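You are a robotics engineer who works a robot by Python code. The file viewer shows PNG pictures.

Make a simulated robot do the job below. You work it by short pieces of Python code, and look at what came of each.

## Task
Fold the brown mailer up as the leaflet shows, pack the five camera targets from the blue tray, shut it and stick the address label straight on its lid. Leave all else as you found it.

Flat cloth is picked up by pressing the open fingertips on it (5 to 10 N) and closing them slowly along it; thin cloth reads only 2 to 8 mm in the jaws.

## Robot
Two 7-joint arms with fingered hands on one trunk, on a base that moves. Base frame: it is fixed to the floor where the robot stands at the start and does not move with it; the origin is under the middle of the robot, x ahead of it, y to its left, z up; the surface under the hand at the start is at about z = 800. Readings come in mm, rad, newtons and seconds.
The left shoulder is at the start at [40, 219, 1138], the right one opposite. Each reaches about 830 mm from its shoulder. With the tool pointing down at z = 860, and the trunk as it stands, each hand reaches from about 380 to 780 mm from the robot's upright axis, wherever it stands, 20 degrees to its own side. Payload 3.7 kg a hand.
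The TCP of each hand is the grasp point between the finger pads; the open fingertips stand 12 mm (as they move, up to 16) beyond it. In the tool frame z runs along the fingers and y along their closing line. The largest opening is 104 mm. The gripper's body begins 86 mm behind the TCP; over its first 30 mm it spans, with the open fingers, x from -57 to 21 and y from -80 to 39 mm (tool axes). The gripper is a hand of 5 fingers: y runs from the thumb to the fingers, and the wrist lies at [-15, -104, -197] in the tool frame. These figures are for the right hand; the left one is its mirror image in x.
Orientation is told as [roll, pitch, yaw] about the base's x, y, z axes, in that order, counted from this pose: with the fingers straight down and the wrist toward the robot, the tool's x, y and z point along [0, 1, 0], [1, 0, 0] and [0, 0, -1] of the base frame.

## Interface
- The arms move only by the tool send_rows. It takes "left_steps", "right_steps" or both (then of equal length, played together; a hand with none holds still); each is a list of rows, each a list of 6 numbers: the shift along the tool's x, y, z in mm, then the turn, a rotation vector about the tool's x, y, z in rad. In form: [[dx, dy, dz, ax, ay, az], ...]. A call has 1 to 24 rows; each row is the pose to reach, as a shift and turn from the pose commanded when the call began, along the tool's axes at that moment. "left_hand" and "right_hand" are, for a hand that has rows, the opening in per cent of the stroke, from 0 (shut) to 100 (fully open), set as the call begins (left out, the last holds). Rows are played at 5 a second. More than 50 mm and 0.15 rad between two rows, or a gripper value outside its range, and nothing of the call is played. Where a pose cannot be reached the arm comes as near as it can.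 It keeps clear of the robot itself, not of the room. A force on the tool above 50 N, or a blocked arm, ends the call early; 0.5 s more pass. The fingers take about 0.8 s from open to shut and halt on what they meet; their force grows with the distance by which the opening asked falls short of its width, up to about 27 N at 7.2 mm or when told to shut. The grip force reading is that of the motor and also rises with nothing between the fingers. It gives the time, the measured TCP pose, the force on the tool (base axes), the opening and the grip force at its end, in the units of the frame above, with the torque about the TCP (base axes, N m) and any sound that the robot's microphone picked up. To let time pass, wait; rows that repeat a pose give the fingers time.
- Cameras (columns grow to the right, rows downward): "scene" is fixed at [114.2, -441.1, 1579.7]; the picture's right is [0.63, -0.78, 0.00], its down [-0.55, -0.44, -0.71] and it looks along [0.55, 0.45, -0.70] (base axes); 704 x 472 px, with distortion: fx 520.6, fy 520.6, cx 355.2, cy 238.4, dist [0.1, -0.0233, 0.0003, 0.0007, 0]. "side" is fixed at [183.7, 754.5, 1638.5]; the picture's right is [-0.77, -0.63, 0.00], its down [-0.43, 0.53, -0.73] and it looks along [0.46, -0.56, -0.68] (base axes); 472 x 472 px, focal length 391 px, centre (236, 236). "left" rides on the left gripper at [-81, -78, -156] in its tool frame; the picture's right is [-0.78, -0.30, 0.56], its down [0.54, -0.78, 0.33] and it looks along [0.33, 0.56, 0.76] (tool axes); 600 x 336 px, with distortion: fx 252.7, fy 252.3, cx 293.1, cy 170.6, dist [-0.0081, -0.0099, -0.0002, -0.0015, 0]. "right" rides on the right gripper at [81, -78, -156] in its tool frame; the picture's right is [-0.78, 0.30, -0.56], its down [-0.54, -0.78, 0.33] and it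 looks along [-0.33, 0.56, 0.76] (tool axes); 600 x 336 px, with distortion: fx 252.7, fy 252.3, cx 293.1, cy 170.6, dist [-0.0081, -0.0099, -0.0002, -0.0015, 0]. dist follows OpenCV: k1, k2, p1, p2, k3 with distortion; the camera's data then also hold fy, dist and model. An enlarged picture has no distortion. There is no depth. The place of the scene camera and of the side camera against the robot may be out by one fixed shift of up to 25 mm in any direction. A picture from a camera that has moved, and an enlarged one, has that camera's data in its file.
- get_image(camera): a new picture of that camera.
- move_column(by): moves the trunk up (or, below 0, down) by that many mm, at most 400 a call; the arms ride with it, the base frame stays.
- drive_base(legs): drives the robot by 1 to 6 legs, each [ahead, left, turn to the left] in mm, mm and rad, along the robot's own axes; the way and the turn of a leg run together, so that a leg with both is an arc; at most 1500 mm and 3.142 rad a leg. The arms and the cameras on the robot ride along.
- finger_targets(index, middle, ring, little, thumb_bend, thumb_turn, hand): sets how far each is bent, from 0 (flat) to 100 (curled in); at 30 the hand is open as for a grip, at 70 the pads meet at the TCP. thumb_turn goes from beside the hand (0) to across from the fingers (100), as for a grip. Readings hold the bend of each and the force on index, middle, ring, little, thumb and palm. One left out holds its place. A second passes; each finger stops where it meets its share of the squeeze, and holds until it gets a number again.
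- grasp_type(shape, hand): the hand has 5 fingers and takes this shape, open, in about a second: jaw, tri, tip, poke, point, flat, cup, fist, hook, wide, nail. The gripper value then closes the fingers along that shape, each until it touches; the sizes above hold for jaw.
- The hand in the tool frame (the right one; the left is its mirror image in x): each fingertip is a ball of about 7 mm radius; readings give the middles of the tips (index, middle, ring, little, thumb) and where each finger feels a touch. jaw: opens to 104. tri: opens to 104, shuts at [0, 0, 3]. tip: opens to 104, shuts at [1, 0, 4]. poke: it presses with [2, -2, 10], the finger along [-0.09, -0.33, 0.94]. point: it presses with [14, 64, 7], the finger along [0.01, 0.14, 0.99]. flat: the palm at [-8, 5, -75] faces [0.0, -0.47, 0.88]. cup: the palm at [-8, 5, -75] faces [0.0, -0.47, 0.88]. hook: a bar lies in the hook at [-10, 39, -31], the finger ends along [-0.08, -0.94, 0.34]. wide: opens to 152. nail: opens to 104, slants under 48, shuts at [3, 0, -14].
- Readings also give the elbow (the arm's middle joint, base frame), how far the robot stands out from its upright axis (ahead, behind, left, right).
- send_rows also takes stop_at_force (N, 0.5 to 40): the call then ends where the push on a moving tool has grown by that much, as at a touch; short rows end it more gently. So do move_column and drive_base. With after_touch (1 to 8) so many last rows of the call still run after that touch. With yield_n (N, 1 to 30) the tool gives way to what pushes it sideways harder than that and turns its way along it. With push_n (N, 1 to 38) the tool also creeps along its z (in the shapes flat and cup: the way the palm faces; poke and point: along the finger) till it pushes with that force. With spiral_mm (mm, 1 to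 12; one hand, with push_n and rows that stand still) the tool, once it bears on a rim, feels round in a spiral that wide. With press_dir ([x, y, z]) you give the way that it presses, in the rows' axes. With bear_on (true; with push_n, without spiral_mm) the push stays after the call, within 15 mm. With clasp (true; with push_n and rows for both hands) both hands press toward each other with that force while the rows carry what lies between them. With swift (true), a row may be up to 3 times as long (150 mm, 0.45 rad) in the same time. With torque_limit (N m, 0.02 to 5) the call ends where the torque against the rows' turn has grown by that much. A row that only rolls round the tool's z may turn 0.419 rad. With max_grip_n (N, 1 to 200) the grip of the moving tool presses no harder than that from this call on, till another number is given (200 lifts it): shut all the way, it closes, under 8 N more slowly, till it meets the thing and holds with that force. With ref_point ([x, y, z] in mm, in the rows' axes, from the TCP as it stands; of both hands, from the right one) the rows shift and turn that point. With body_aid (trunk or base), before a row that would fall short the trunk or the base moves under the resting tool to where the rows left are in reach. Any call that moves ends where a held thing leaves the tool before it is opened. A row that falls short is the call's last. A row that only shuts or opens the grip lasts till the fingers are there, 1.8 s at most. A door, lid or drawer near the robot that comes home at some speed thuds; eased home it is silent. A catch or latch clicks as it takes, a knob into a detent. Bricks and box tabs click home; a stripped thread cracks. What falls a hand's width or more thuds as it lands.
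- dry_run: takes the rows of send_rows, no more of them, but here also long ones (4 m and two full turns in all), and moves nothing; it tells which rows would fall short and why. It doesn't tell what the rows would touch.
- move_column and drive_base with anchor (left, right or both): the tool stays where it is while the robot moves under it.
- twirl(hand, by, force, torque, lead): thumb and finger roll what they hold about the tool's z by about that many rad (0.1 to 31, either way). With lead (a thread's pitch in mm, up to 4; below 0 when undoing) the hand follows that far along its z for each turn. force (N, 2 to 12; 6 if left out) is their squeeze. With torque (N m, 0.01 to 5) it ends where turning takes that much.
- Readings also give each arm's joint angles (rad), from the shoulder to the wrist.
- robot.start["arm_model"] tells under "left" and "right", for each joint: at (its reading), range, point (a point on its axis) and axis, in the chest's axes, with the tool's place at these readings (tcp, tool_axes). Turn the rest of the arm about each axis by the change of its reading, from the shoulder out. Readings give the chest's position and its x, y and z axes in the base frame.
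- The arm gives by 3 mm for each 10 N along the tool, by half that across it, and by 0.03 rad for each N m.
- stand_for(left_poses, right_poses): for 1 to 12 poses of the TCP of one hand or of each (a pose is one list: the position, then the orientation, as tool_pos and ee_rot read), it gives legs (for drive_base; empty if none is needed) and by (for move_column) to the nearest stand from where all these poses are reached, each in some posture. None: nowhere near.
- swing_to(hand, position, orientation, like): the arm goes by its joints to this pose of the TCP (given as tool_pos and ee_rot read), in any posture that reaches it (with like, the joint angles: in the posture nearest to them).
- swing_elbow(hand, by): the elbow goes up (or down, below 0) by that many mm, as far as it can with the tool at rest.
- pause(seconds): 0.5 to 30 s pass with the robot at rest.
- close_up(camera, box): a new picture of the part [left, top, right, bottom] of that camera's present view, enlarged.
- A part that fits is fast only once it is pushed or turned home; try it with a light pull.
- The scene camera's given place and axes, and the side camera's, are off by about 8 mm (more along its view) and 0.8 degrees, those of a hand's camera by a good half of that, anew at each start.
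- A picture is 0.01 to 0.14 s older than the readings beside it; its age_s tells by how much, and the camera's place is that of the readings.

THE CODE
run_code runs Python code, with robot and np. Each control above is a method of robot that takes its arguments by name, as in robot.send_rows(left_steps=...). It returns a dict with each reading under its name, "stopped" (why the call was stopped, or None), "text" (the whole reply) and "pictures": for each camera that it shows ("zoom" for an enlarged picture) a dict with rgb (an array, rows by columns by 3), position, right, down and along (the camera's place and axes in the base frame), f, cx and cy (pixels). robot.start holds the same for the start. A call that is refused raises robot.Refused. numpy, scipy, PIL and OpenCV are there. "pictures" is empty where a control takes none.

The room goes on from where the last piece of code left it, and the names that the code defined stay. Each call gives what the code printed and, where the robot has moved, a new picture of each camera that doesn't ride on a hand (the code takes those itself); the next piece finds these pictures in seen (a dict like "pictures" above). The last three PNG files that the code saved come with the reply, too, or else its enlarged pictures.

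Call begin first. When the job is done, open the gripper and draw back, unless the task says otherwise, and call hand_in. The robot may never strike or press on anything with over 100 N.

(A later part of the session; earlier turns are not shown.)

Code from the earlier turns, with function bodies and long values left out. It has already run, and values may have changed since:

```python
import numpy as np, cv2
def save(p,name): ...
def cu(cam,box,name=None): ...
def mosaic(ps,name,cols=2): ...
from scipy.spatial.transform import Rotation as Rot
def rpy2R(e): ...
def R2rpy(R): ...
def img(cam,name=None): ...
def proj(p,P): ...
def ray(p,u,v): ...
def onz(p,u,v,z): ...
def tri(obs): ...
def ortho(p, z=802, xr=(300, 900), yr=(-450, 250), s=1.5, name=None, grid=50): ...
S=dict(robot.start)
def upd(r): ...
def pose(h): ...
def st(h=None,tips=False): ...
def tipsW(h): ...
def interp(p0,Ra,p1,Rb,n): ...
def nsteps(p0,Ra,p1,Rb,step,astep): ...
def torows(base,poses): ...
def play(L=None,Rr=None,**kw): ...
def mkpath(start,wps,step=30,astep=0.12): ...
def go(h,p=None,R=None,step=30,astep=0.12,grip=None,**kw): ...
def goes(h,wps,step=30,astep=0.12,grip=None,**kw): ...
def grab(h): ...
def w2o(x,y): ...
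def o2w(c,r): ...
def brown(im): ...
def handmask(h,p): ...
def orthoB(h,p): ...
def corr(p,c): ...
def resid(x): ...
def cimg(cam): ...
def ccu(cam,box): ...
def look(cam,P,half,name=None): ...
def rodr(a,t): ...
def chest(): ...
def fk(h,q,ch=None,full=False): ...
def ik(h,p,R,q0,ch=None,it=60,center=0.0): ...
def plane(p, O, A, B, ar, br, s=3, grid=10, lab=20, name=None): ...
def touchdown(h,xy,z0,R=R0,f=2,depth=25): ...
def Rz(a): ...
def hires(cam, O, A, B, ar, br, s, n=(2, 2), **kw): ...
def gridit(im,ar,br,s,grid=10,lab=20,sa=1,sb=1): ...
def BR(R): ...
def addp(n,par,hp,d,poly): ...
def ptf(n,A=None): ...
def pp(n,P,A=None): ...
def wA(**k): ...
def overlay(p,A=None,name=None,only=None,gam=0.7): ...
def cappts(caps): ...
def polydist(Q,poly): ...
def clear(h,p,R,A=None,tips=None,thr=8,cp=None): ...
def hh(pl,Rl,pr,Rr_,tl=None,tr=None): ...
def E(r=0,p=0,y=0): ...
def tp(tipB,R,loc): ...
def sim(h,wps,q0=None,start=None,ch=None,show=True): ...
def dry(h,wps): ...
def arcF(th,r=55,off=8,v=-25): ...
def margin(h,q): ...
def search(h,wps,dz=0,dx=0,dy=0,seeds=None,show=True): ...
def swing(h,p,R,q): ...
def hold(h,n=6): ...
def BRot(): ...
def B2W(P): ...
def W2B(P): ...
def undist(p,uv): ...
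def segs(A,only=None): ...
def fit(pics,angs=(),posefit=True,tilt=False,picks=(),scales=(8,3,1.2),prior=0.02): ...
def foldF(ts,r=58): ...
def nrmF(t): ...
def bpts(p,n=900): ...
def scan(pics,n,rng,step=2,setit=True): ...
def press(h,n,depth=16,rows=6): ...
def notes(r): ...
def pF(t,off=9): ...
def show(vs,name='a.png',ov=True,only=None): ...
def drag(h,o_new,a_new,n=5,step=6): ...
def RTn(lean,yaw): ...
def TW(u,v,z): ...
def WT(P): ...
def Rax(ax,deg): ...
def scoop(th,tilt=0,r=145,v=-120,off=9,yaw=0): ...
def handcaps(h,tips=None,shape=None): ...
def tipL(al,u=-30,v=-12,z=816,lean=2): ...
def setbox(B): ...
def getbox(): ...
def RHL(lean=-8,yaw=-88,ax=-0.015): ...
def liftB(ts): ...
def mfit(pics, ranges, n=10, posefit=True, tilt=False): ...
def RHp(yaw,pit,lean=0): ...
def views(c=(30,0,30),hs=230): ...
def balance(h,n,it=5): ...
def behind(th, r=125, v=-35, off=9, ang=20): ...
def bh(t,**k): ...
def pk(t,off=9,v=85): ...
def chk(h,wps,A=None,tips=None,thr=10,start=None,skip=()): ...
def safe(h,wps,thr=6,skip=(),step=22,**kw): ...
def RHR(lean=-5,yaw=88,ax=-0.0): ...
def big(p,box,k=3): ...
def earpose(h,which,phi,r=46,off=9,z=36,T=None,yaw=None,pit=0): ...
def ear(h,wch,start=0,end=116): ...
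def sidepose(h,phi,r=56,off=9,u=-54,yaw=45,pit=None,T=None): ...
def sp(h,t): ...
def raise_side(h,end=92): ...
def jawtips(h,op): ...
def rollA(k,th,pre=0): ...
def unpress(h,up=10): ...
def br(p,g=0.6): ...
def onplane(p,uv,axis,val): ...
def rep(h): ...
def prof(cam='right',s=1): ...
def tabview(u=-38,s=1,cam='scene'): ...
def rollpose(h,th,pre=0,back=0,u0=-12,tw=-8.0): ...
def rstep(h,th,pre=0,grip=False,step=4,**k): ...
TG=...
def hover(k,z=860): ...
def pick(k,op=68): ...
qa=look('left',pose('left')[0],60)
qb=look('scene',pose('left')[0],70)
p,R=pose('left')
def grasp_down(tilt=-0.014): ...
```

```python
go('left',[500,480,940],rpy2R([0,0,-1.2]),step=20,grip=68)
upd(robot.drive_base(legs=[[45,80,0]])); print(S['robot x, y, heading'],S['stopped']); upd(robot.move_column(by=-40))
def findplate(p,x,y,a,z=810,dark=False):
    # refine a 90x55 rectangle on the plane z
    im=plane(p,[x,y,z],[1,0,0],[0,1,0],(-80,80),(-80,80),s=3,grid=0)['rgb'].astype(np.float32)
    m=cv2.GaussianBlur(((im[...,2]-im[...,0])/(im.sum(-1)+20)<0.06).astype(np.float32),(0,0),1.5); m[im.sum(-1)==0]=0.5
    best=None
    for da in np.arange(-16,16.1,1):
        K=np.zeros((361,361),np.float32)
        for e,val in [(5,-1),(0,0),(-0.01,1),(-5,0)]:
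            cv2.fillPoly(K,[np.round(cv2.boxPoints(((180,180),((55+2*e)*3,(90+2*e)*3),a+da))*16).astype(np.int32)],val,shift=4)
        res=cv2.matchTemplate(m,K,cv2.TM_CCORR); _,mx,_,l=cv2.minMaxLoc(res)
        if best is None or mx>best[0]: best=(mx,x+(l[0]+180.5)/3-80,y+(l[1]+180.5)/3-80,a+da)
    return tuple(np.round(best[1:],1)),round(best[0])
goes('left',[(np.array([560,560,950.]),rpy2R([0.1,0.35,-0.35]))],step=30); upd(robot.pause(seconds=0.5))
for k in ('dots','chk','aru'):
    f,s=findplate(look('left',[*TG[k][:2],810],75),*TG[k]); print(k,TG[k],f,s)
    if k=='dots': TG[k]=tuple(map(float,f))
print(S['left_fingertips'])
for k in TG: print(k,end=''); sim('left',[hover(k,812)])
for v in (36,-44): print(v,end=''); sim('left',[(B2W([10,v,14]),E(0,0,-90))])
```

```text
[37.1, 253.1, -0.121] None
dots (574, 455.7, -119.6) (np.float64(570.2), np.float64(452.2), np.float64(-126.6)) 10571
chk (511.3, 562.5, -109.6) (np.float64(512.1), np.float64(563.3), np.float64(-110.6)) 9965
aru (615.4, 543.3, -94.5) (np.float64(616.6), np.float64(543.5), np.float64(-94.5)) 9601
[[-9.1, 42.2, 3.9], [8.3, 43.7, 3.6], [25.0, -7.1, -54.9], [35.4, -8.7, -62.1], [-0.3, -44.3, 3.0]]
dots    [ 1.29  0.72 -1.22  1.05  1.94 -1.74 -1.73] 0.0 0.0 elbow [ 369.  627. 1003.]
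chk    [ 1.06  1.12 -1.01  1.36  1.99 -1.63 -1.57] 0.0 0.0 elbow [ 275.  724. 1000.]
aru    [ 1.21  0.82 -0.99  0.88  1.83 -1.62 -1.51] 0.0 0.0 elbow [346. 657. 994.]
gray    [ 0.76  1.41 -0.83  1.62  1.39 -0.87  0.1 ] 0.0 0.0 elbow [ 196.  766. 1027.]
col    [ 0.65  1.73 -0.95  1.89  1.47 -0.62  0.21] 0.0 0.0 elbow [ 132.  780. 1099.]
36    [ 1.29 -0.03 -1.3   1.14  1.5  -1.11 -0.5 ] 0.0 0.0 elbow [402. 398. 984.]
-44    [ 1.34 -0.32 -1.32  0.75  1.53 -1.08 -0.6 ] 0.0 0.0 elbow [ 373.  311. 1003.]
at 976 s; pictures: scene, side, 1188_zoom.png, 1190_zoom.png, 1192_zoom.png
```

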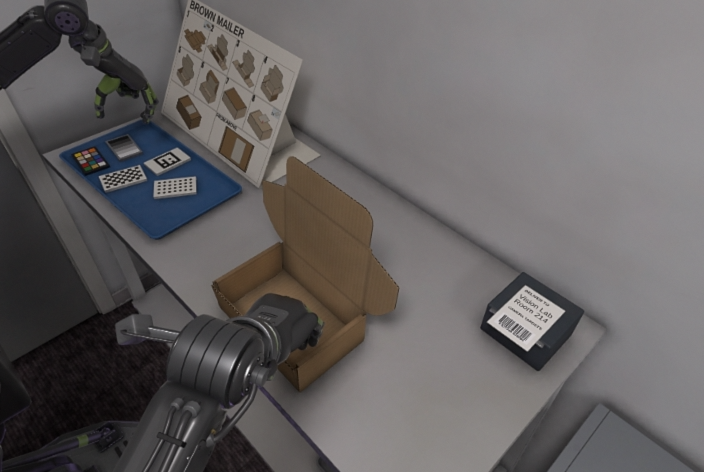

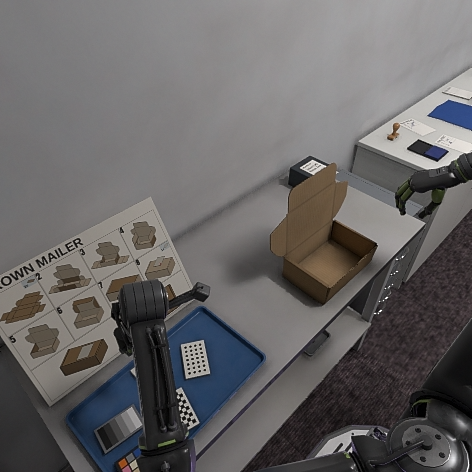

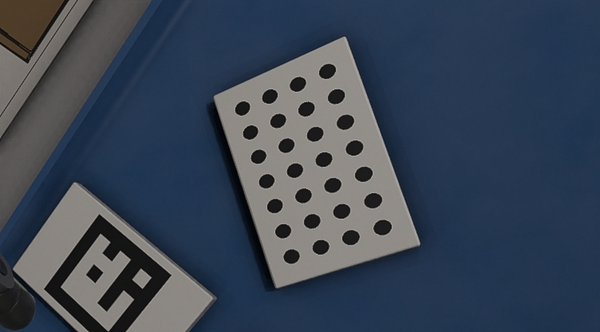

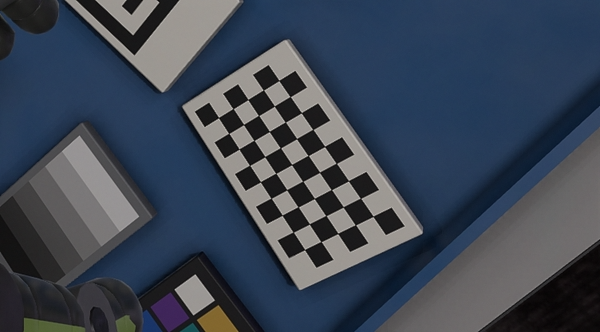

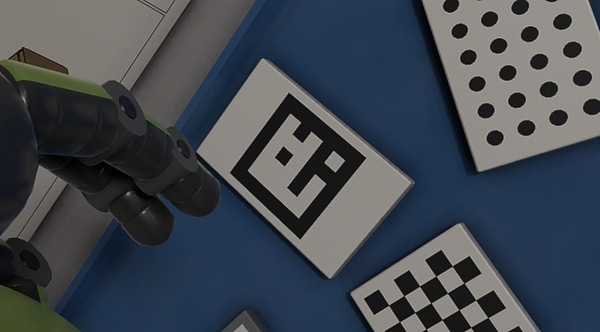

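```python
go('right',pose('right')[0]+[-60,-110,20],None,step=30)
def pick(k,op=68,tilt=-0.012,g=7):
    p,R=hover(k,900); goes('left',[(p,R)],step=30,grip=op); p,R=hover(k,826); R=R@Rot.from_rotvec([tilt,0,0]).as_matrix(); go('left',p,R,step=15); go('left',p,R)
    r=go('left',p-[0,0,17],R,step=1.5,stop_at_force=1.8); z=pose('left')[0][2]; print('touch z',z,S['left_finger forces'])
    if z>817: print('touched early'); return 0
    upd(robot.send_rows(left_steps=[[0]*6]*4,push_n=3)); balance('left',3,it=3)
    r=upd(robot.send_rows(left_steps=[[0]*6]*7,left_hand=25,max_grip_n=g,push_n=3)); print(notes(r),'closed',pose('left')[0],'w',S['left_grip_width'],S['left_finger forces'],S.get('left_touch'))
    p,R=pose('left'); go('left',p+[0,0,10],R,step=2); upd(robot.pause(seconds=0.5)); print('w',S['left_grip_width'],S['left_finger forces'],S.get('left_touch'),S['left_fingertips'][1],S['left_fingertips'][4])
    return S['left_grip_width']
pick('dots')
mosaic([br(look('left',pose('left')[0],45),0.7),br(look('scene',pose('left')[0],50),0.7)],'a.png')
```

```text
STOPPED stopped in row 11 (left hand): the force on the tool changed by as much as was asked; the commanded pose now lies on the row's line, as far along as the tool got
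touch z 814.4 [0.0, 0.0, 0.1, 0.0, 0.1, 0.1]
  balanced [0.0, 4.2, 0.1, 0.1, 0.0, 0.1] [-0.1, -0.9, 3.7]
 closed [570.7 450.4 814.3] w 50.7 [6.3, 3.3, 0.0, 0.0, 6.7, 0.0] [[-9.7, 28.7, 7.1], [8.9, 27.2, 3.9], None, None, [0.5, -29.9, 3.7]]
w 50.7 [3.4, 3.2, 0.1, 0.1, 6.0, 0.0] [[-8.4, 25.6, 3.7], [9.0, 26.6, 3.7], None, None, [0.1, -28.6, 5.4]] [9.4, 31.6, 4.1] [-0.4, -34.9, 3.9]
at 995 s; pictures: scene, side, a.png
```

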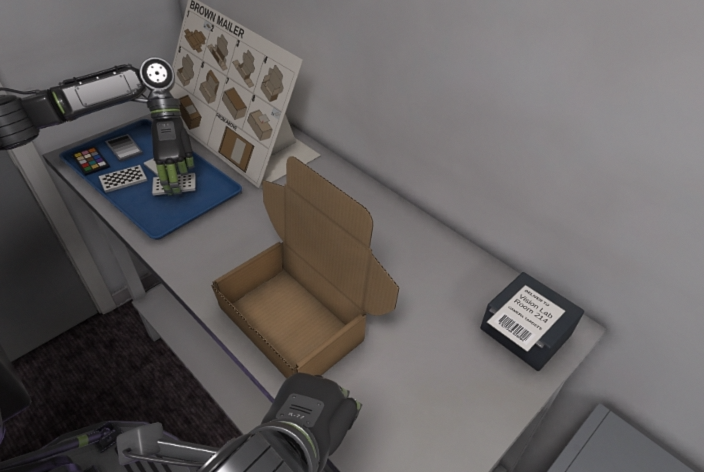

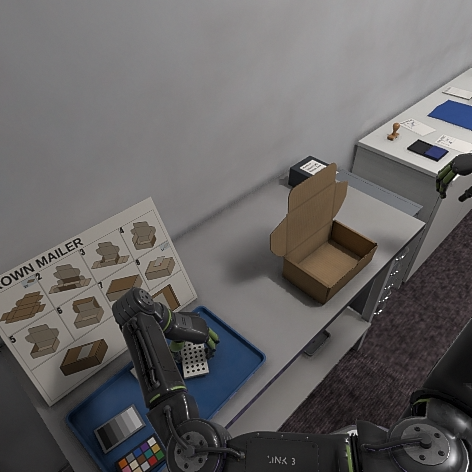

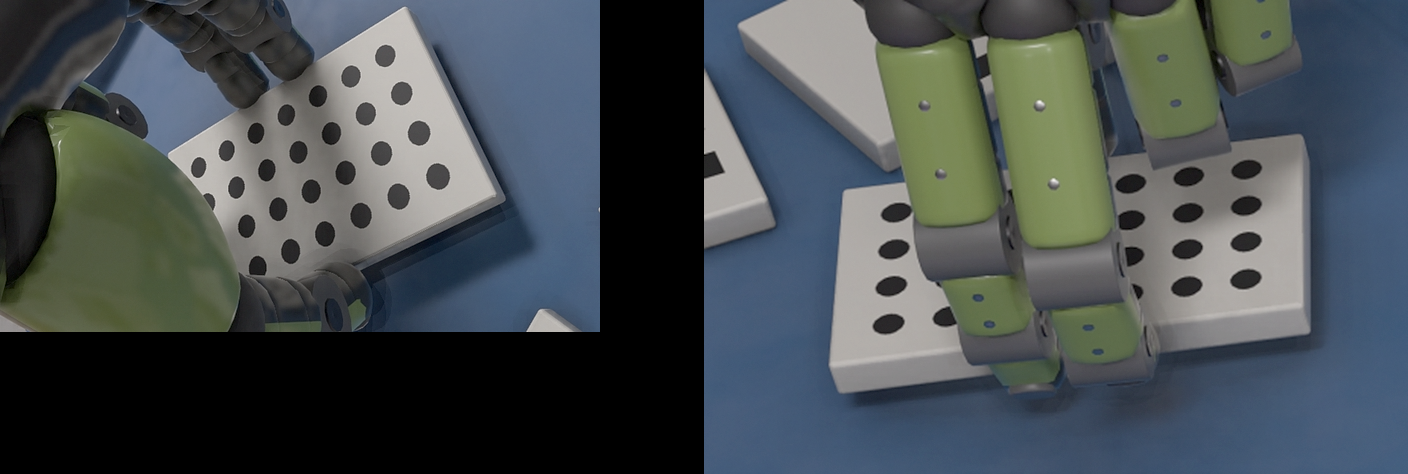

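```python
def place(v,level,u=10,op=63):
    p,R=pose('left'); Rb=E(0,0,-90)@Rot.from_rotvec([-0.02,0,0]).as_matrix()
    go('left',np.r_[p[:2],880],R,step=10)
    wps=[(np.r_[p[:2],915],R),(B2W([-5,260,118]),Rb),(B2W([u-4,v,118]),Rb),(B2W([u,v,85]),Rb),(B2W([u,v,26+8*level]),Rb)]
    c=chk('left',wps,thr=6); d=dry('left',wps); print(c,d); assert d.startswith('every') and min(c.values())>2
    r=goes('left',wps[:3],step=20,astep=0.08); print('w',S['left_grip_width'])
    if r['stopped']: return False
    goes('left',wps[3:],step=10); go('left',*wps[-1])
    r=go('left',B2W([u,v,8+8*level]),Rb,step=1.5,stop_at_force=2); print('set at',W2B(pose('left')[0]).round(1),S['left_wrist_force'])
    r=upd(robot.send_rows(left_steps=[[0]*6]*4,left_hand=op)); print(notes(r),S['left_grip_width'])
    p,R=pose('left'); go('left',p+[0,0,16],R,step=4); goes('left',[(B2W([u-2,v,85]),Rb),(B2W([u-8,v,120]),Rb)],step=15)
    im=br(look('left',B2W([u,0,10]),75),0.65)
    goes('left',[(B2W([-10,280,125]),Rb)],step=35)
    return im
im=place(-44,0)
mosaic([im,br(look('scene',B2W([0,0,30]),100),0.7)],'a.png')
```

```text
{'IR': 6, 'hands': 207} every row is in reach
  STOPPED stopped in row 7 (left hand): the held thing left the tool; the commanded pose is now the measured one
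w 28.3
Traceback (most recent call last):
  File "code98", line 17, in <module>
    mosaic([im,br(look('scene',B2W([0,0,30]),100),0.7)],'a.png')
    ~~~~~~^^^^^^^^^^^^^^^^^^^^^^^^^^^^^^^^^^^^^^^^^^^^^^^^^^^^^^
  File "code2", line 7, in mosaic
    ims=[np.asarray(p['rgb']).astype(np.uint8) for p in ps]
                    ~^^^^^^^
TypeError: 'bool' object is not subscriptable
at 998 s; pictures: scene, side, 1215_zoom.png
```

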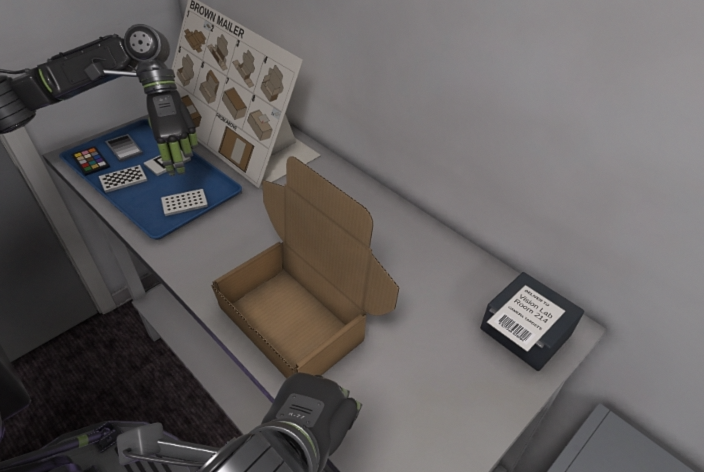

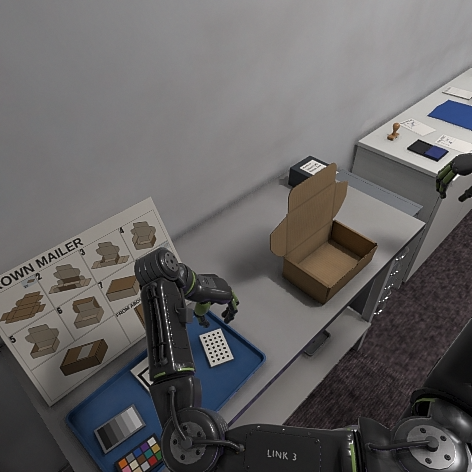

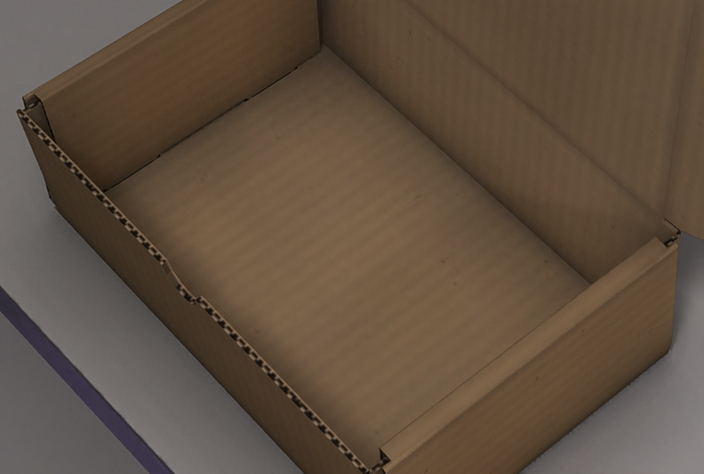

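```python
import inspect
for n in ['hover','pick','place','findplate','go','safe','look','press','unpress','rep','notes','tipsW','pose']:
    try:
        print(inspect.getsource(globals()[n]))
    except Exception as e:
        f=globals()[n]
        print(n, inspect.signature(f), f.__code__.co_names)
print(TG)
print(S.keys())
print(S['text'] if 'text' in S else '')
p1=look('side',[565,530,810],260)
p2=look('left',[560,400,810],90)
mosaic([p1['rgb'],p2['rgb']],'a.png')
```

```text
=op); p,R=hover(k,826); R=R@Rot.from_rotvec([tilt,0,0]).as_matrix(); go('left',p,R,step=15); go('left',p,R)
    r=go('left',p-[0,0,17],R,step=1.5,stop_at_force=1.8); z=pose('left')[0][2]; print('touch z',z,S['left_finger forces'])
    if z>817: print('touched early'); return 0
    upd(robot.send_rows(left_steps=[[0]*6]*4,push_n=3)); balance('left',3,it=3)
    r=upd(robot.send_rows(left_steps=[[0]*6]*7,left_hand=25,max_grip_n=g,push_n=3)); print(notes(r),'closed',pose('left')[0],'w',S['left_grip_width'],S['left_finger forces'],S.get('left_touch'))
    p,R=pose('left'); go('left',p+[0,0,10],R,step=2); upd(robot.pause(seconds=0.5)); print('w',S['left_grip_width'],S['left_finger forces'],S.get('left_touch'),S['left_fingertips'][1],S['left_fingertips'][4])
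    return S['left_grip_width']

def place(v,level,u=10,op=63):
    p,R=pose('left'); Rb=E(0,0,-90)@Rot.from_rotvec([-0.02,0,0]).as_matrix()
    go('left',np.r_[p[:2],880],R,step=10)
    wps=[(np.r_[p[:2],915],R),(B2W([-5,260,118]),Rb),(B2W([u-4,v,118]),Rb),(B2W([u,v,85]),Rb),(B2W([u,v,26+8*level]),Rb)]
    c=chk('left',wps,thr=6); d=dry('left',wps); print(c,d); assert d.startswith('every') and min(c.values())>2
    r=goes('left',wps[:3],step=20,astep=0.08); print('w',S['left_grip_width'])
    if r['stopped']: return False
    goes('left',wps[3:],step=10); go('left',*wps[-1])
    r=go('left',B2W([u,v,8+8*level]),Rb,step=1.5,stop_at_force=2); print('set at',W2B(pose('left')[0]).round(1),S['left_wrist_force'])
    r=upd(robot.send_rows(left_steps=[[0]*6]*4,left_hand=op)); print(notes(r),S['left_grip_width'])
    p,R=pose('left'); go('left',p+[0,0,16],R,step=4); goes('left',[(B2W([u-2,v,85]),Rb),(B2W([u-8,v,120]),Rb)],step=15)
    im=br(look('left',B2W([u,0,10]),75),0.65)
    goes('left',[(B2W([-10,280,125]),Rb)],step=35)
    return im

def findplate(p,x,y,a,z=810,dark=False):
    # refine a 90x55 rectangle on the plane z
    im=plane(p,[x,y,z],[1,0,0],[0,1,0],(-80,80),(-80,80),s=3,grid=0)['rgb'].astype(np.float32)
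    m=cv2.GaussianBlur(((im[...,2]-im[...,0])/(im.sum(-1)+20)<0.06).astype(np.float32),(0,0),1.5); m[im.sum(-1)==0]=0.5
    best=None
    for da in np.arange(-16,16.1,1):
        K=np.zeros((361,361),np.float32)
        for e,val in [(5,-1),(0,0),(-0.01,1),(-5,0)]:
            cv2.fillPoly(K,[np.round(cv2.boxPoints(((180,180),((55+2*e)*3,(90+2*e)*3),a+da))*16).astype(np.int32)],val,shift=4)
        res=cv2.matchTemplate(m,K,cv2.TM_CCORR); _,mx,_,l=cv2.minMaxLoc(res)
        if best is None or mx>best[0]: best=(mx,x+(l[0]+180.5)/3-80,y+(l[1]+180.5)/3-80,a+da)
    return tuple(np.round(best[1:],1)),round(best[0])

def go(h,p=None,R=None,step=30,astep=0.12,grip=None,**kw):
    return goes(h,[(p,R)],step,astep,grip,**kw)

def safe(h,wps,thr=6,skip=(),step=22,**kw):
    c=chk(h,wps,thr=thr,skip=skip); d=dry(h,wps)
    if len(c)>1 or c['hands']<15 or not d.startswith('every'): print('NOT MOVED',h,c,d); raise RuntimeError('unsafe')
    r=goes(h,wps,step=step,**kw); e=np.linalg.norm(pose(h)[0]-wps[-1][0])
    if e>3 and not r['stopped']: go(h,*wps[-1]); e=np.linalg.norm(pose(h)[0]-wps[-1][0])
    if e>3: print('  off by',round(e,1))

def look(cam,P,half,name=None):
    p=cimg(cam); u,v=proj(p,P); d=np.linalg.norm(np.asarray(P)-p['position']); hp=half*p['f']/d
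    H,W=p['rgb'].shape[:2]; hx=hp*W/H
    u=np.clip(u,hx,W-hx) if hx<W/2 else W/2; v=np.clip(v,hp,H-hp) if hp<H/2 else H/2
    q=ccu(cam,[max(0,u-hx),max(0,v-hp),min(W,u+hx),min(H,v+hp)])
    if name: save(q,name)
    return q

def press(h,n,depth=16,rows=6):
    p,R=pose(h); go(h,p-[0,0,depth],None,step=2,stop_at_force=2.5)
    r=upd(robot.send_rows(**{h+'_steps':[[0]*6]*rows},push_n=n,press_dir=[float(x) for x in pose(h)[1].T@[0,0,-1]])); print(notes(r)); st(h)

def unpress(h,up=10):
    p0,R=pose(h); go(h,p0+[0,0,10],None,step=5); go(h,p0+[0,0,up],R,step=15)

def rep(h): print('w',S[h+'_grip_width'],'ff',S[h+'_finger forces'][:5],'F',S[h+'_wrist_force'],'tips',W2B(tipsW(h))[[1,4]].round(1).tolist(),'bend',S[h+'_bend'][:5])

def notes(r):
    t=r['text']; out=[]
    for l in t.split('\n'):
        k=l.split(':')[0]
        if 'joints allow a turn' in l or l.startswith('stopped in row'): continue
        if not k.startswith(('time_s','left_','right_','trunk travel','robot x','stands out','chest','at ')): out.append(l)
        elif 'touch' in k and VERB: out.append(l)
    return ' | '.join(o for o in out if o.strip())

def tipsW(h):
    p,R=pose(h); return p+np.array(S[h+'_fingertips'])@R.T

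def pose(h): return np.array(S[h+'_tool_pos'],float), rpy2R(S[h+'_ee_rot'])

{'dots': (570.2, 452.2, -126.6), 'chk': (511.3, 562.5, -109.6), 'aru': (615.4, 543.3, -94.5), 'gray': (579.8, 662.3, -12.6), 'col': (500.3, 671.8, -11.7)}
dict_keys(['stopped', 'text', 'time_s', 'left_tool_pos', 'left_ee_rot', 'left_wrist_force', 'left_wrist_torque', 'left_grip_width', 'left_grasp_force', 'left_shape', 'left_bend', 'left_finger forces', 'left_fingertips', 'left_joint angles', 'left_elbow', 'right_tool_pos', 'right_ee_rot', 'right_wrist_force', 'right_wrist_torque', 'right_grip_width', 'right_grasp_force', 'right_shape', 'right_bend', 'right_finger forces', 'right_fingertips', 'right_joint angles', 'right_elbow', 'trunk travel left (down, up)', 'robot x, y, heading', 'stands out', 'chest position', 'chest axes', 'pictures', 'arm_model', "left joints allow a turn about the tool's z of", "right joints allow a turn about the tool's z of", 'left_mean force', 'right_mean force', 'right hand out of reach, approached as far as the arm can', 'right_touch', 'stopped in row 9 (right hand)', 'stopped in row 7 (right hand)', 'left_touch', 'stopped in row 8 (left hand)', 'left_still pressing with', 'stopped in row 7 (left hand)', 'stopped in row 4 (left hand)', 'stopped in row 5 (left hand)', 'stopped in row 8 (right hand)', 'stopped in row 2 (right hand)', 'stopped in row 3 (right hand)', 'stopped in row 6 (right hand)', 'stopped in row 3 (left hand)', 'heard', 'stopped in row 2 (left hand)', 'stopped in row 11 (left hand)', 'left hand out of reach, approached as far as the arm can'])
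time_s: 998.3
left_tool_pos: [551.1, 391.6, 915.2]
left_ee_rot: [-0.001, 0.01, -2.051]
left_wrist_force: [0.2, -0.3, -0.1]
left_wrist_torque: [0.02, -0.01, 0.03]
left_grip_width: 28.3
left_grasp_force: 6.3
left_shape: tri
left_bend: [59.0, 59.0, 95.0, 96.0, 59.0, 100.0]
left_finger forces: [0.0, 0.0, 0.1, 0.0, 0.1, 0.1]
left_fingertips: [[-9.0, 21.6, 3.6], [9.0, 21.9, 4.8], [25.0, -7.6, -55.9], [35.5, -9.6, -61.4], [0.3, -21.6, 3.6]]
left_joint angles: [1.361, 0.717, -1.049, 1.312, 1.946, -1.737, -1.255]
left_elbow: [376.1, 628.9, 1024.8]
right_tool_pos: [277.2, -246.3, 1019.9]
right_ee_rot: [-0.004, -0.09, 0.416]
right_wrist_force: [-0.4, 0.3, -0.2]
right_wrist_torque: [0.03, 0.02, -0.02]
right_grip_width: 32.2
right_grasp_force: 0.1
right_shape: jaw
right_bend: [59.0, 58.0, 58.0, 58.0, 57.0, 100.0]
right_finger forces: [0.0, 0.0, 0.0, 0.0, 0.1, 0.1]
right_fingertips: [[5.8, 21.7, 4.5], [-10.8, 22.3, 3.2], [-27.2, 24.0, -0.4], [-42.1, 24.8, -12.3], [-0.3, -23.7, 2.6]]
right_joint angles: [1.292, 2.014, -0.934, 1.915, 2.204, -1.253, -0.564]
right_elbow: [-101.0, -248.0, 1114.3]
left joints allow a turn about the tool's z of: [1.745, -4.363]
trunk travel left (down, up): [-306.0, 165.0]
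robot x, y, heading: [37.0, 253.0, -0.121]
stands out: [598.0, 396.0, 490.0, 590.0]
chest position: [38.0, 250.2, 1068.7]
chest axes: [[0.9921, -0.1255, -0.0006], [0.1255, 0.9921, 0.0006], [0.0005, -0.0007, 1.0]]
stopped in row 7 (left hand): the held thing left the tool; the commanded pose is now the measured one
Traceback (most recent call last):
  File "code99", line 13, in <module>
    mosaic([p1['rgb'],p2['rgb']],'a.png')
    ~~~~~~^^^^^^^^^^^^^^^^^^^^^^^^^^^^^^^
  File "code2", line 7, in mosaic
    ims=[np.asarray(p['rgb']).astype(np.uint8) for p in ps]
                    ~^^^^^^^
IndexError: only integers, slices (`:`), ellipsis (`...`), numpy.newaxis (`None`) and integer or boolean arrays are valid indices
at 998 s; pictures: 1218_zoom.png, 1220_zoom.png
```

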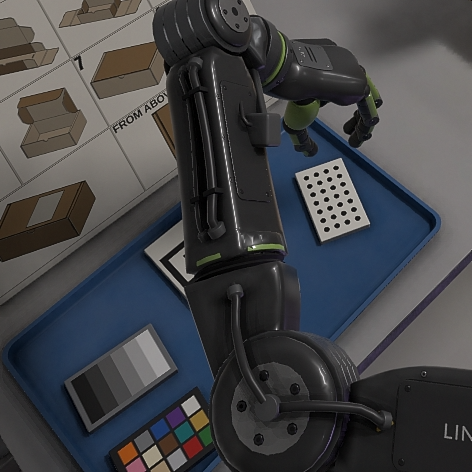

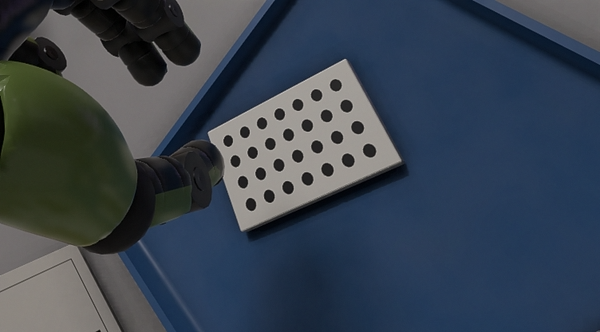

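```python
print(findplate(p2,562,402,-110))
for a0 in (-130,-115,-100): print(findplate(p2,562,402,a0))
ims=[]
for shp in ['nail','tri']:
    upd(robot.grasp_type(shape=shp,hand='left'))
    for op in (62,52,42):
        upd(robot.send_rows(left_steps=[[0]*6]*4,left_hand=op))
        print(shp,op,S['left_grip_width'],S['left_fingertips'],S['left_bend'])
        if op==52:
            T=tipsW('left'); c=(T[0]+T[4])/2
            ims.append(br(look('scene',c,55),0.6)); ims.append(br(look('side',c,55),0.6)); ims.append(br(look('left',c,50),0.6))
mosaic(ims,'a.png')
```

```text
((np.float64(553.5), np.float64(394.8), np.float64(-119.0)), 9342)
((np.float64(553.5), np.float64(394.8), np.float64(-119.0)), 9342)
((np.float64(553.5), np.float64(394.8), np.float64(-119.0)), 9342)
((np.float64(553.2), np.float64(394.8), np.float64(-116.0)), 8119)
nail 62 64.4 [[0.0, 40.5, -2.0], [9.9, -3.8, -46.6], [25.1, -6.7, -55.1], [36.4, -8.3, -61.4], [-0.1, -39.6, -3.2]] [47.0, 93.0, 95.0, 96.0, 39.0, 100.0]
nail 52 53.5 [[0.0, 33.9, -10.2], [9.9, -3.8, -46.6], [25.1, -6.7, -55.1], [37.8, -8.6, -62.0], [0.3, -34.7, -10.7]] [55.0, 93.0, 95.0, 96.0, 38.0, 100.0]
nail 42 43.1 [[-0.5, 29.0, -13.4], [9.9, -3.8, -46.6], [25.1, -6.7, -55.1], [36.6, -8.2, -61.1], [-1.0, -28.2, -14.9]] [62.0, 93.0, 95.0, 96.0, 41.0, 100.0]
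tri 62 63.4 [[-8.3, 39.6, 3.6], [9.1, 38.7, 3.9], [25.1, -6.7, -55.1], [36.6, -7.7, -61.8], [0.5, -40.1, 3.0]] [45.0, 46.0, 95.0, 96.0, 46.0, 99.0]
tri 52 53.5 [[-8.8, 34.3, 4.2], [9.0, 33.8, 3.8], [25.1, -6.7, -55.1], [36.6, -7.7, -61.8], [-0.1, -35.4, 2.9]] [49.0, 49.0, 95.0, 96.0, 50.0, 100.0]
tri 42 43.4 [[-9.4, 29.2, 4.2], [8.6, 29.3, 3.7], [25.1, -6.7, -55.1], [36.9, -7.9, -61.1], [0.4, -30.3, 3.2]] [53.0, 54.0, 95.0, 96.0, 53.0, 100.0]
at 1010 s; pictures: scene, side, a.png
```

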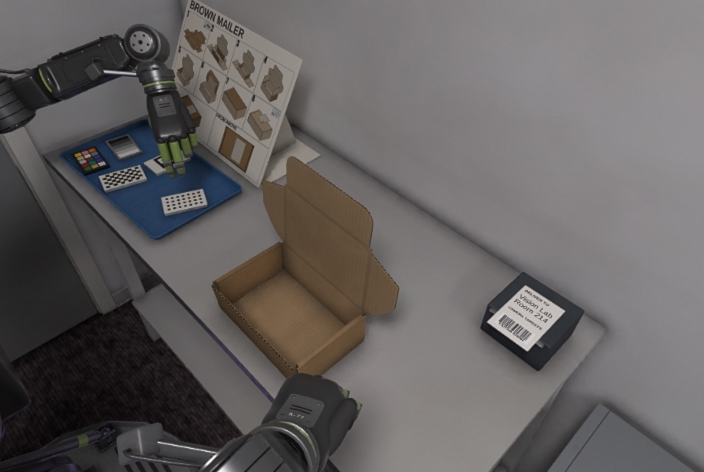

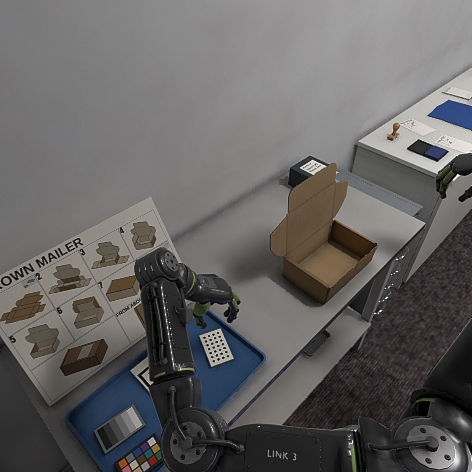

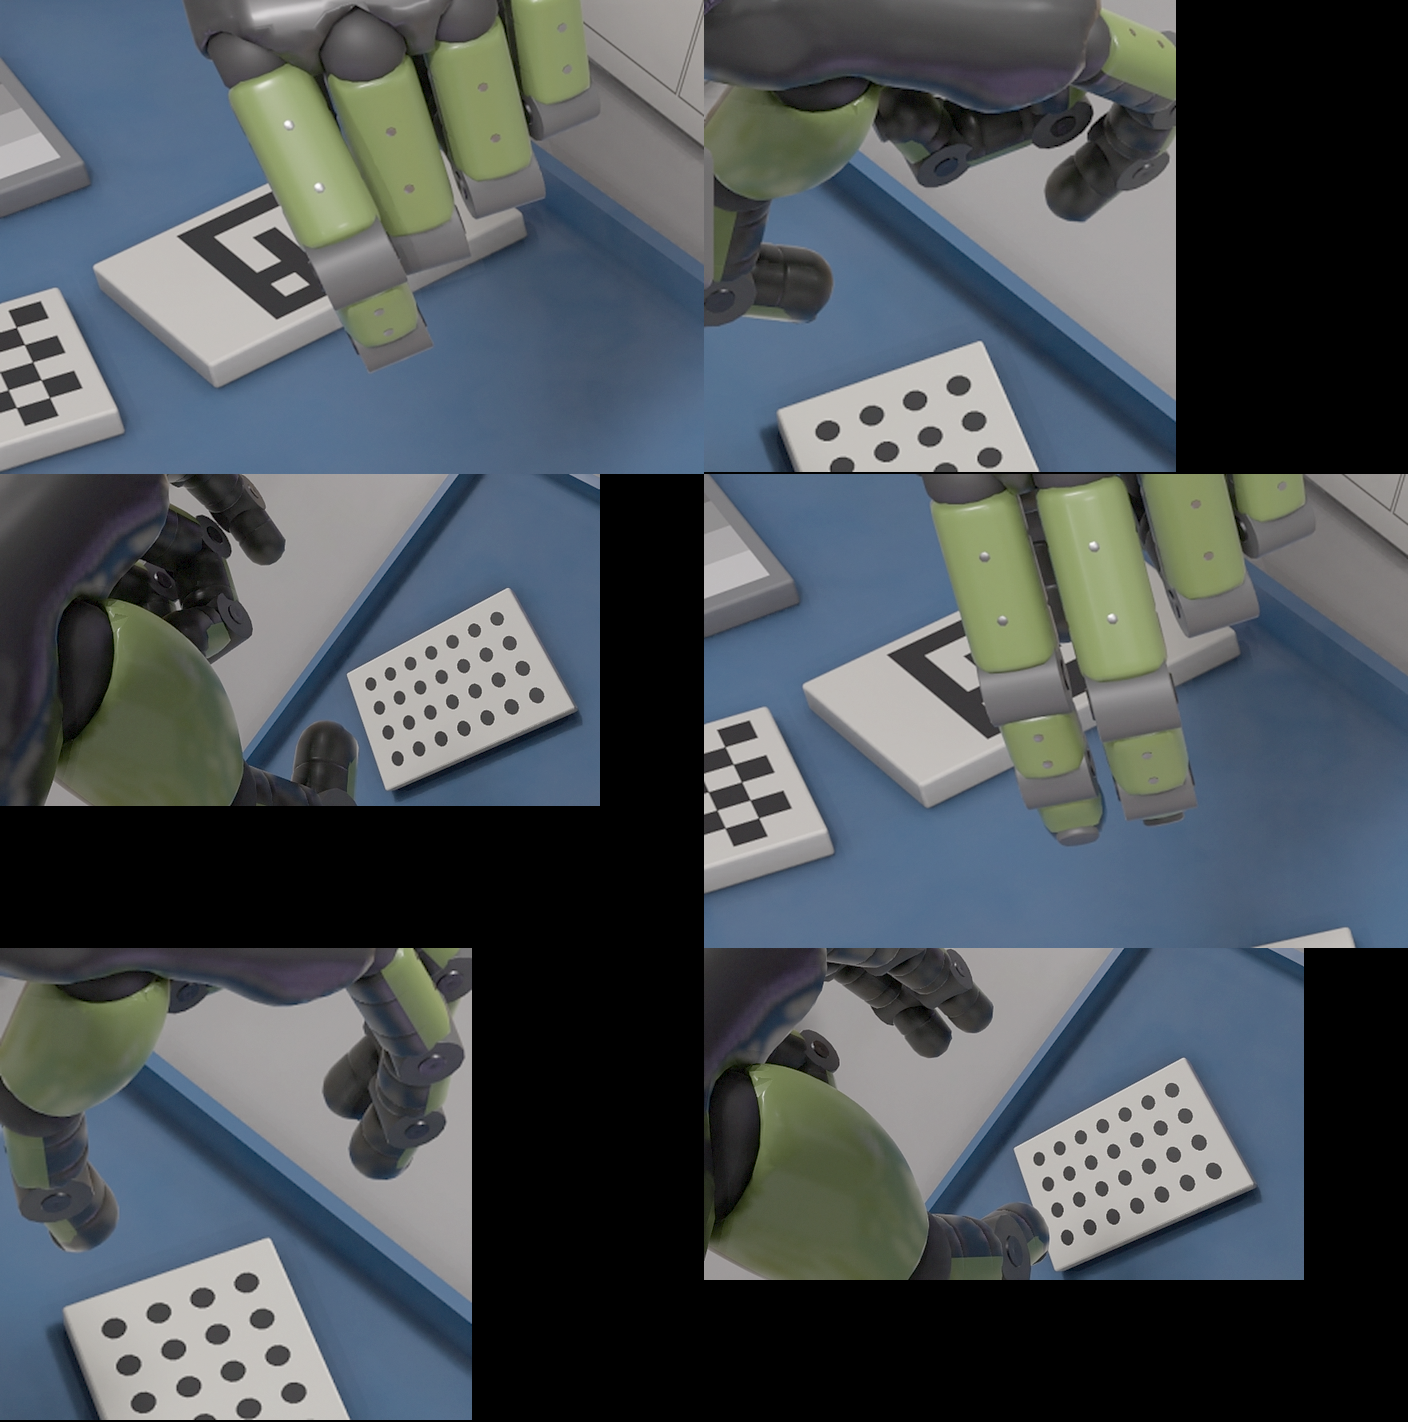

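```python
TG['dots']=(553.5,394.8,-119.0)
p,R=hover('dots',835); print(p,R2rpy(R))
upd(robot.send_rows(left_steps=[[0]*6]*4,left_hand=25))
def touchz(zmin=800):
    p,R=pose('left'); r=go('left',np.r_[p[:2],zmin],R,step=1.5,stop_at_force=1.5)
    upd(robot.send_rows(left_steps=[[0]*6]*5,push_n=3)); upd(robot.pause(seconds=0.5))
    T=tipsW('left'); print('TCP',pose('left')[0],'tips z',T[[0,1,4],2].round(1),'ff',S['left_finger forces'],'F',S['left_wrist_force'],S.get('left_touch'))
safe('left',[(p,R)],thr=3) if False else go('left',p,R,step=15); go('left',p,R)
touchz(812)
unpress('left',25)
p1=p+np.array([-5,75,0]); go('left',p1+[0,0,10],R,step=15); go('left',p1-[0,0,8],R,step=5); 
touchz(806)
im=br(look('left',pose('left')[0],60),0.6); im2=br(look('scene',pose('left')[0],45),0.6)
unpress('left',35)
mosaic([im,im2],'a.png')
```

```text
[553.24547495 394.34082465 835.        ] [ 0.          0.         -2.07694181]
  STOPPED stopped in row 10 (left hand): the force on the tool changed by as much as was asked; the commanded pose now lies on the row's line, as far along as the tool got
TCP [552.  394.1 823.6] tips z [819.3 819.5 820.2] ff [0.0, 0.1, 0.0, 0.0, 3.7, 0.1] F [-0.3, -0.1, 3.0] [None, None, None, None, [-4.0, -23.9, 12.0]]
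  STOPPED stopped in row 11 (left hand): the force on the tool changed by as much as was asked; the commanded pose now lies on the row's line, as far along as the tool got
TCP [548.3 469.6 814.8] tips z [810.5 810.7 812.1] ff [1.4, 0.1, 0.1, 0.0, 1.7, 0.0] F [1.0, -0.1, 3.9] [[-9.9, 21.4, 12.3], None, None, None, [-3.6, -24.1, 11.9]]
at 1028 s; pictures: scene, side, a.png
```

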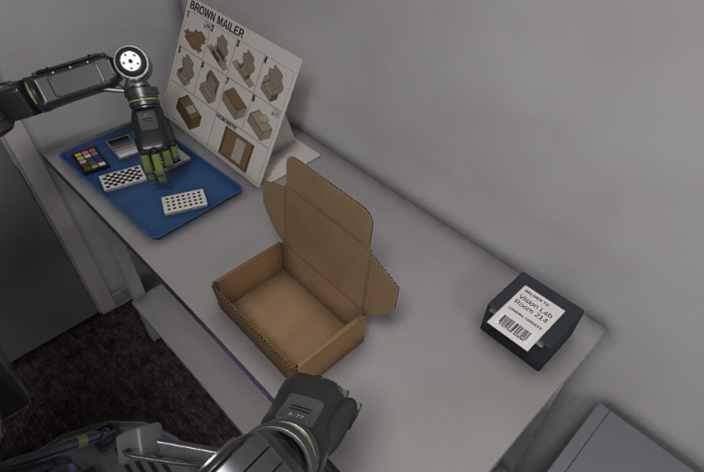

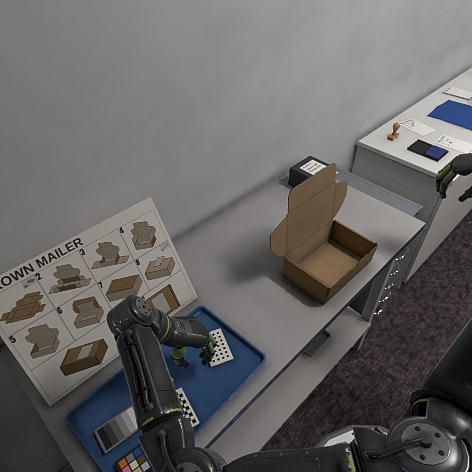

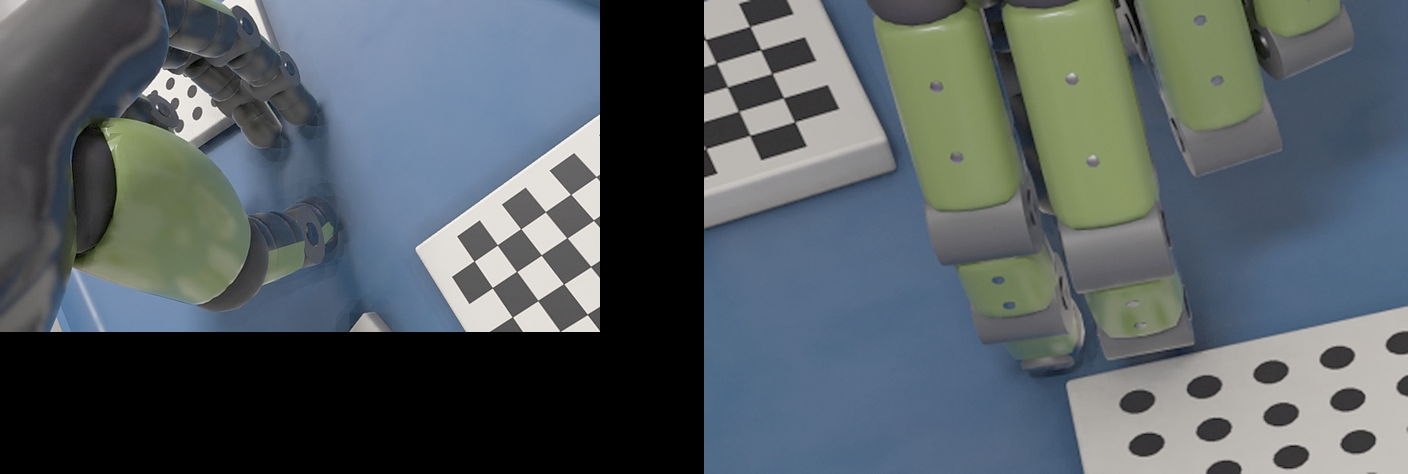

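```python
def rp(t=''):
    T=tipsW('left'); print(t,'z',pose('left')[0][2],'w',S['left_grip_width'],'tipz',T[[0,4],2].round(1),'ff',[S['left_finger forces'][i] for i in (0,1,4)],'F',S['left_wrist_force'],'touch',[S.get('left_touch',[None]*5)[i] for i in (0,4)],'tips',[S['left_fingertips'][i] for i in (0,4)])
Z=[[0]*6]
p,R=hover('dots',845)
go('left',p,R,step=15)
upd(robot.grasp_type(shape='nail',hand='left')); upd(robot.send_rows(left_steps=Z*4,left_hand=64))
go('left',p-[0,0,25],R,step=8); go('left',p-[0,0,25],R); rp('hover')
go('left',p-[0,0,45],R,step=1.5,stop_at_force=1.5); rp('down')
upd(robot.send_rows(left_steps=Z*4,left_hand=56,max_grip_n=4)); rp('56')
p1,_=pose('left'); go('left',p1-[0,0,12],R,step=1.5,stop_at_force=2); rp('down2')
upd(robot.send_rows(left_steps=Z*5,push_n=5)); rp('push')
im=[br(look('side',pose('left')[0],55),0.6),br(look('left',pose('left')[0],55),0.6)]
mosaic(im,'a.png')
```

```text
hover z 819.8 w 65.7 tipz [819.9 821. ] ff [0.1, 0.0, 0.1] F [-0.3, -0.3, -0.4] touch [[-9.9, 21.4, 12.3], [-3.6, -24.1, 11.9]] tips [[0.2, 39.6, -0.1], [-0.4, -40.9, -1.2]]
  STOPPED stopped in row 9 (left hand): the force on the tool changed by as much as was asked; the commanded pose now lies on the row's line, as far along as the tool got
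down z 811.1 w 65.6 tipz [811.2 811.5] ff [0.0, 0.0, 0.0] F [-0.1, -0.2, 0.4] touch [[-9.9, 21.4, 12.3], [-3.6, -24.1, 11.9]] tips [[0.2, 39.6, -0.1], [-0.2, -41.2, -0.4]]
56 z 810.2 w 59.7 tipz [815.  816.3] ff [0.1, 0.1, 0.1] F [0.4, 0.6, -0.4] touch [[-9.9, 21.4, 12.3], [-3.6, -24.1, 11.9]] tips [[0.4, 33.0, -4.8], [0.4, -34.9, -6.1]]
  STOPPED stopped in row 7 (left hand): the force on the tool changed by as much as was asked; the commanded pose now lies on the row's line, as far along as the tool got
down2 z 805.6 w 58.0 tipz [812.1 812.3] ff [0.1, 0.0, 0.0] F [-1.1, -0.4, -0.4] touch [[-9.9, 21.4, 12.3], [-3.6, -24.1, 11.9]] tips [[-0.4, 35.7, -6.5], [0.1, -36.9, -6.7]]
push z 805.2 w 58.0 tipz [811.7 811.9] ff [1.2, 0.0, 4.4] F [-1.2, 0.2, 5.1] touch [[-3.0, 35.9, 2.2], [3.0, -35.2, 2.1]] tips [[-0.4, 35.7, -6.5], [0.1, -36.9, -6.7]]
at 1042 s; pictures: scene, side, a.png
```

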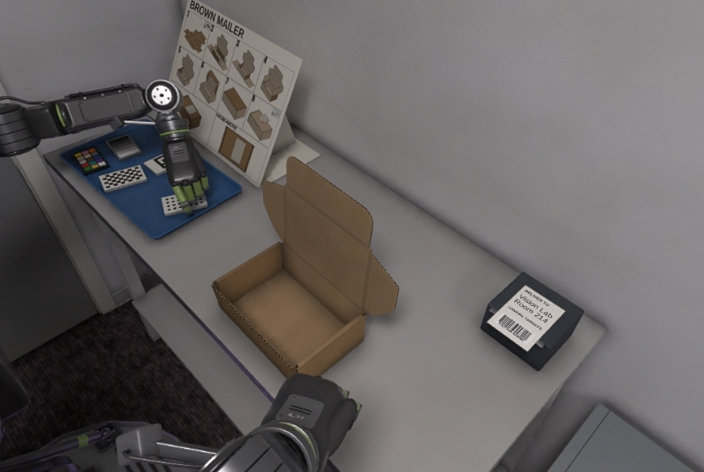

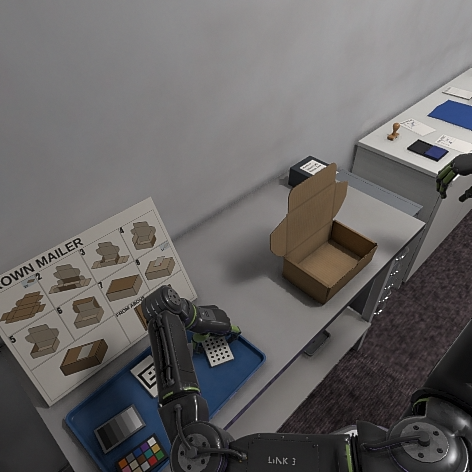

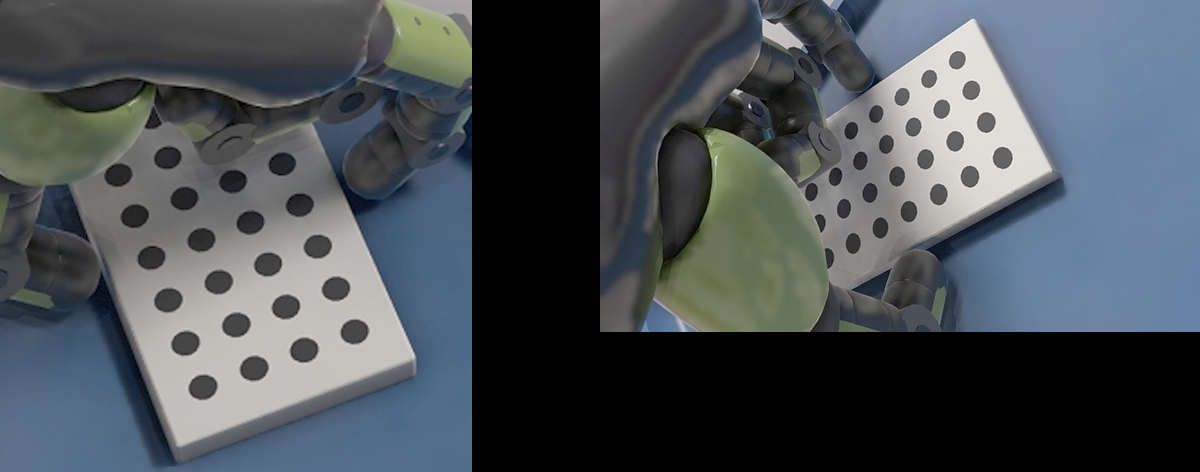

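```python
def rp(t=''):
    T=tipsW('left'); has='left_touch' in S['text']
    print(t,'z',pose('left')[0][2],'w',S['left_grip_width'],'tipz',T[[0,4],2].round(1),'ff',[S['left_finger forces'][i] for i in (0,1,4)],'F',S['left_wrist_force'],'touch',S['left_touch'] if has else None,'tips',[S['left_fingertips'][i] for i in (0,4)])
r=upd(robot.send_rows(left_steps=Z*6,left_hand=20,max_grip_n=5,push_n=4)); rp('shut')
r=upd(robot.send_rows(left_steps=Z*6,push_n=5)); rp('push')
p1,R1=pose('left'); go('left',p1+[0,0,9],R1,step=3); rp('lift')
for i in range(3): upd(robot.pause(seconds=2)); rp('wait')
im=[br(look('side',pose('left')[0],55),0.6),br(look('left',pose('left')[0],55),0.6)]
mosaic(im,'a.png')
```

```text
shut z 804.7 w 54.4 tipz [814.5 814.1] ff [4.6, 0.0, 2.3] F [-1.4, -0.6, 4.7] touch [[-0.2, 29.4, -6.1], None, None, None, [-0.2, -28.3, -5.6]] tips [[-0.2, 32.6, -9.7], [0.6, -32.8, -9.5]]
push z 804.7 w 54.3 tipz [814.5 814.1] ff [4.6, 0.1, 2.3] F [-0.7, -0.6, 5.7] touch [[0.1, 29.1, -6.1], None, None, None, [0.4, -27.8, -6.2]] tips [[-0.2, 32.6, -9.7], [0.6, -32.8, -9.5]]
lift z 810.9 w 53.7 tipz [821.  820.6] ff [1.8, 0.0, 1.7] F [-0.7, -0.6, -0.2] touch [[3.9, 27.6, -2.4], None, None, None, [2.5, -27.9, -2.0]] tips [[-0.4, 31.1, -10.1], [0.0, -32.7, -9.7]]
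wait z 810.9 w 53.7 tipz [821.  820.6] ff [1.7, 0.2, 1.6] F [-0.1, -1.0, -0.5] touch [[4.1, 28.2, -2.5], None, None, None, [2.4, -28.4, -1.8]] tips [[-0.4, 31.1, -10.1], [0.0, -32.7, -9.7]]
wait z 810.9 w 53.7 tipz [821.  820.6] ff [1.8, 0.0, 1.7] F [-0.2, -0.2, -0.7] touch [[3.9, 27.9, -3.5], None, None, None, [2.9, -27.8, -2.1]] tips [[-0.4, 31.1, -10.1], [0.0, -32.7, -9.7]]
wait z 810.9 w 53.7 tipz [821.  820.6] ff [1.8, 0.0, 1.8] F [-0.2, -0.7, -1.3] touch [[3.5, 28.7, -3.3], None, None, None, [3.2, -28.2, -2.0]] tips [[-0.4, 31.1, -10.1], [0.0, -32.7, -9.7]]
at 1052 s; pictures: scene, side, a.png
```

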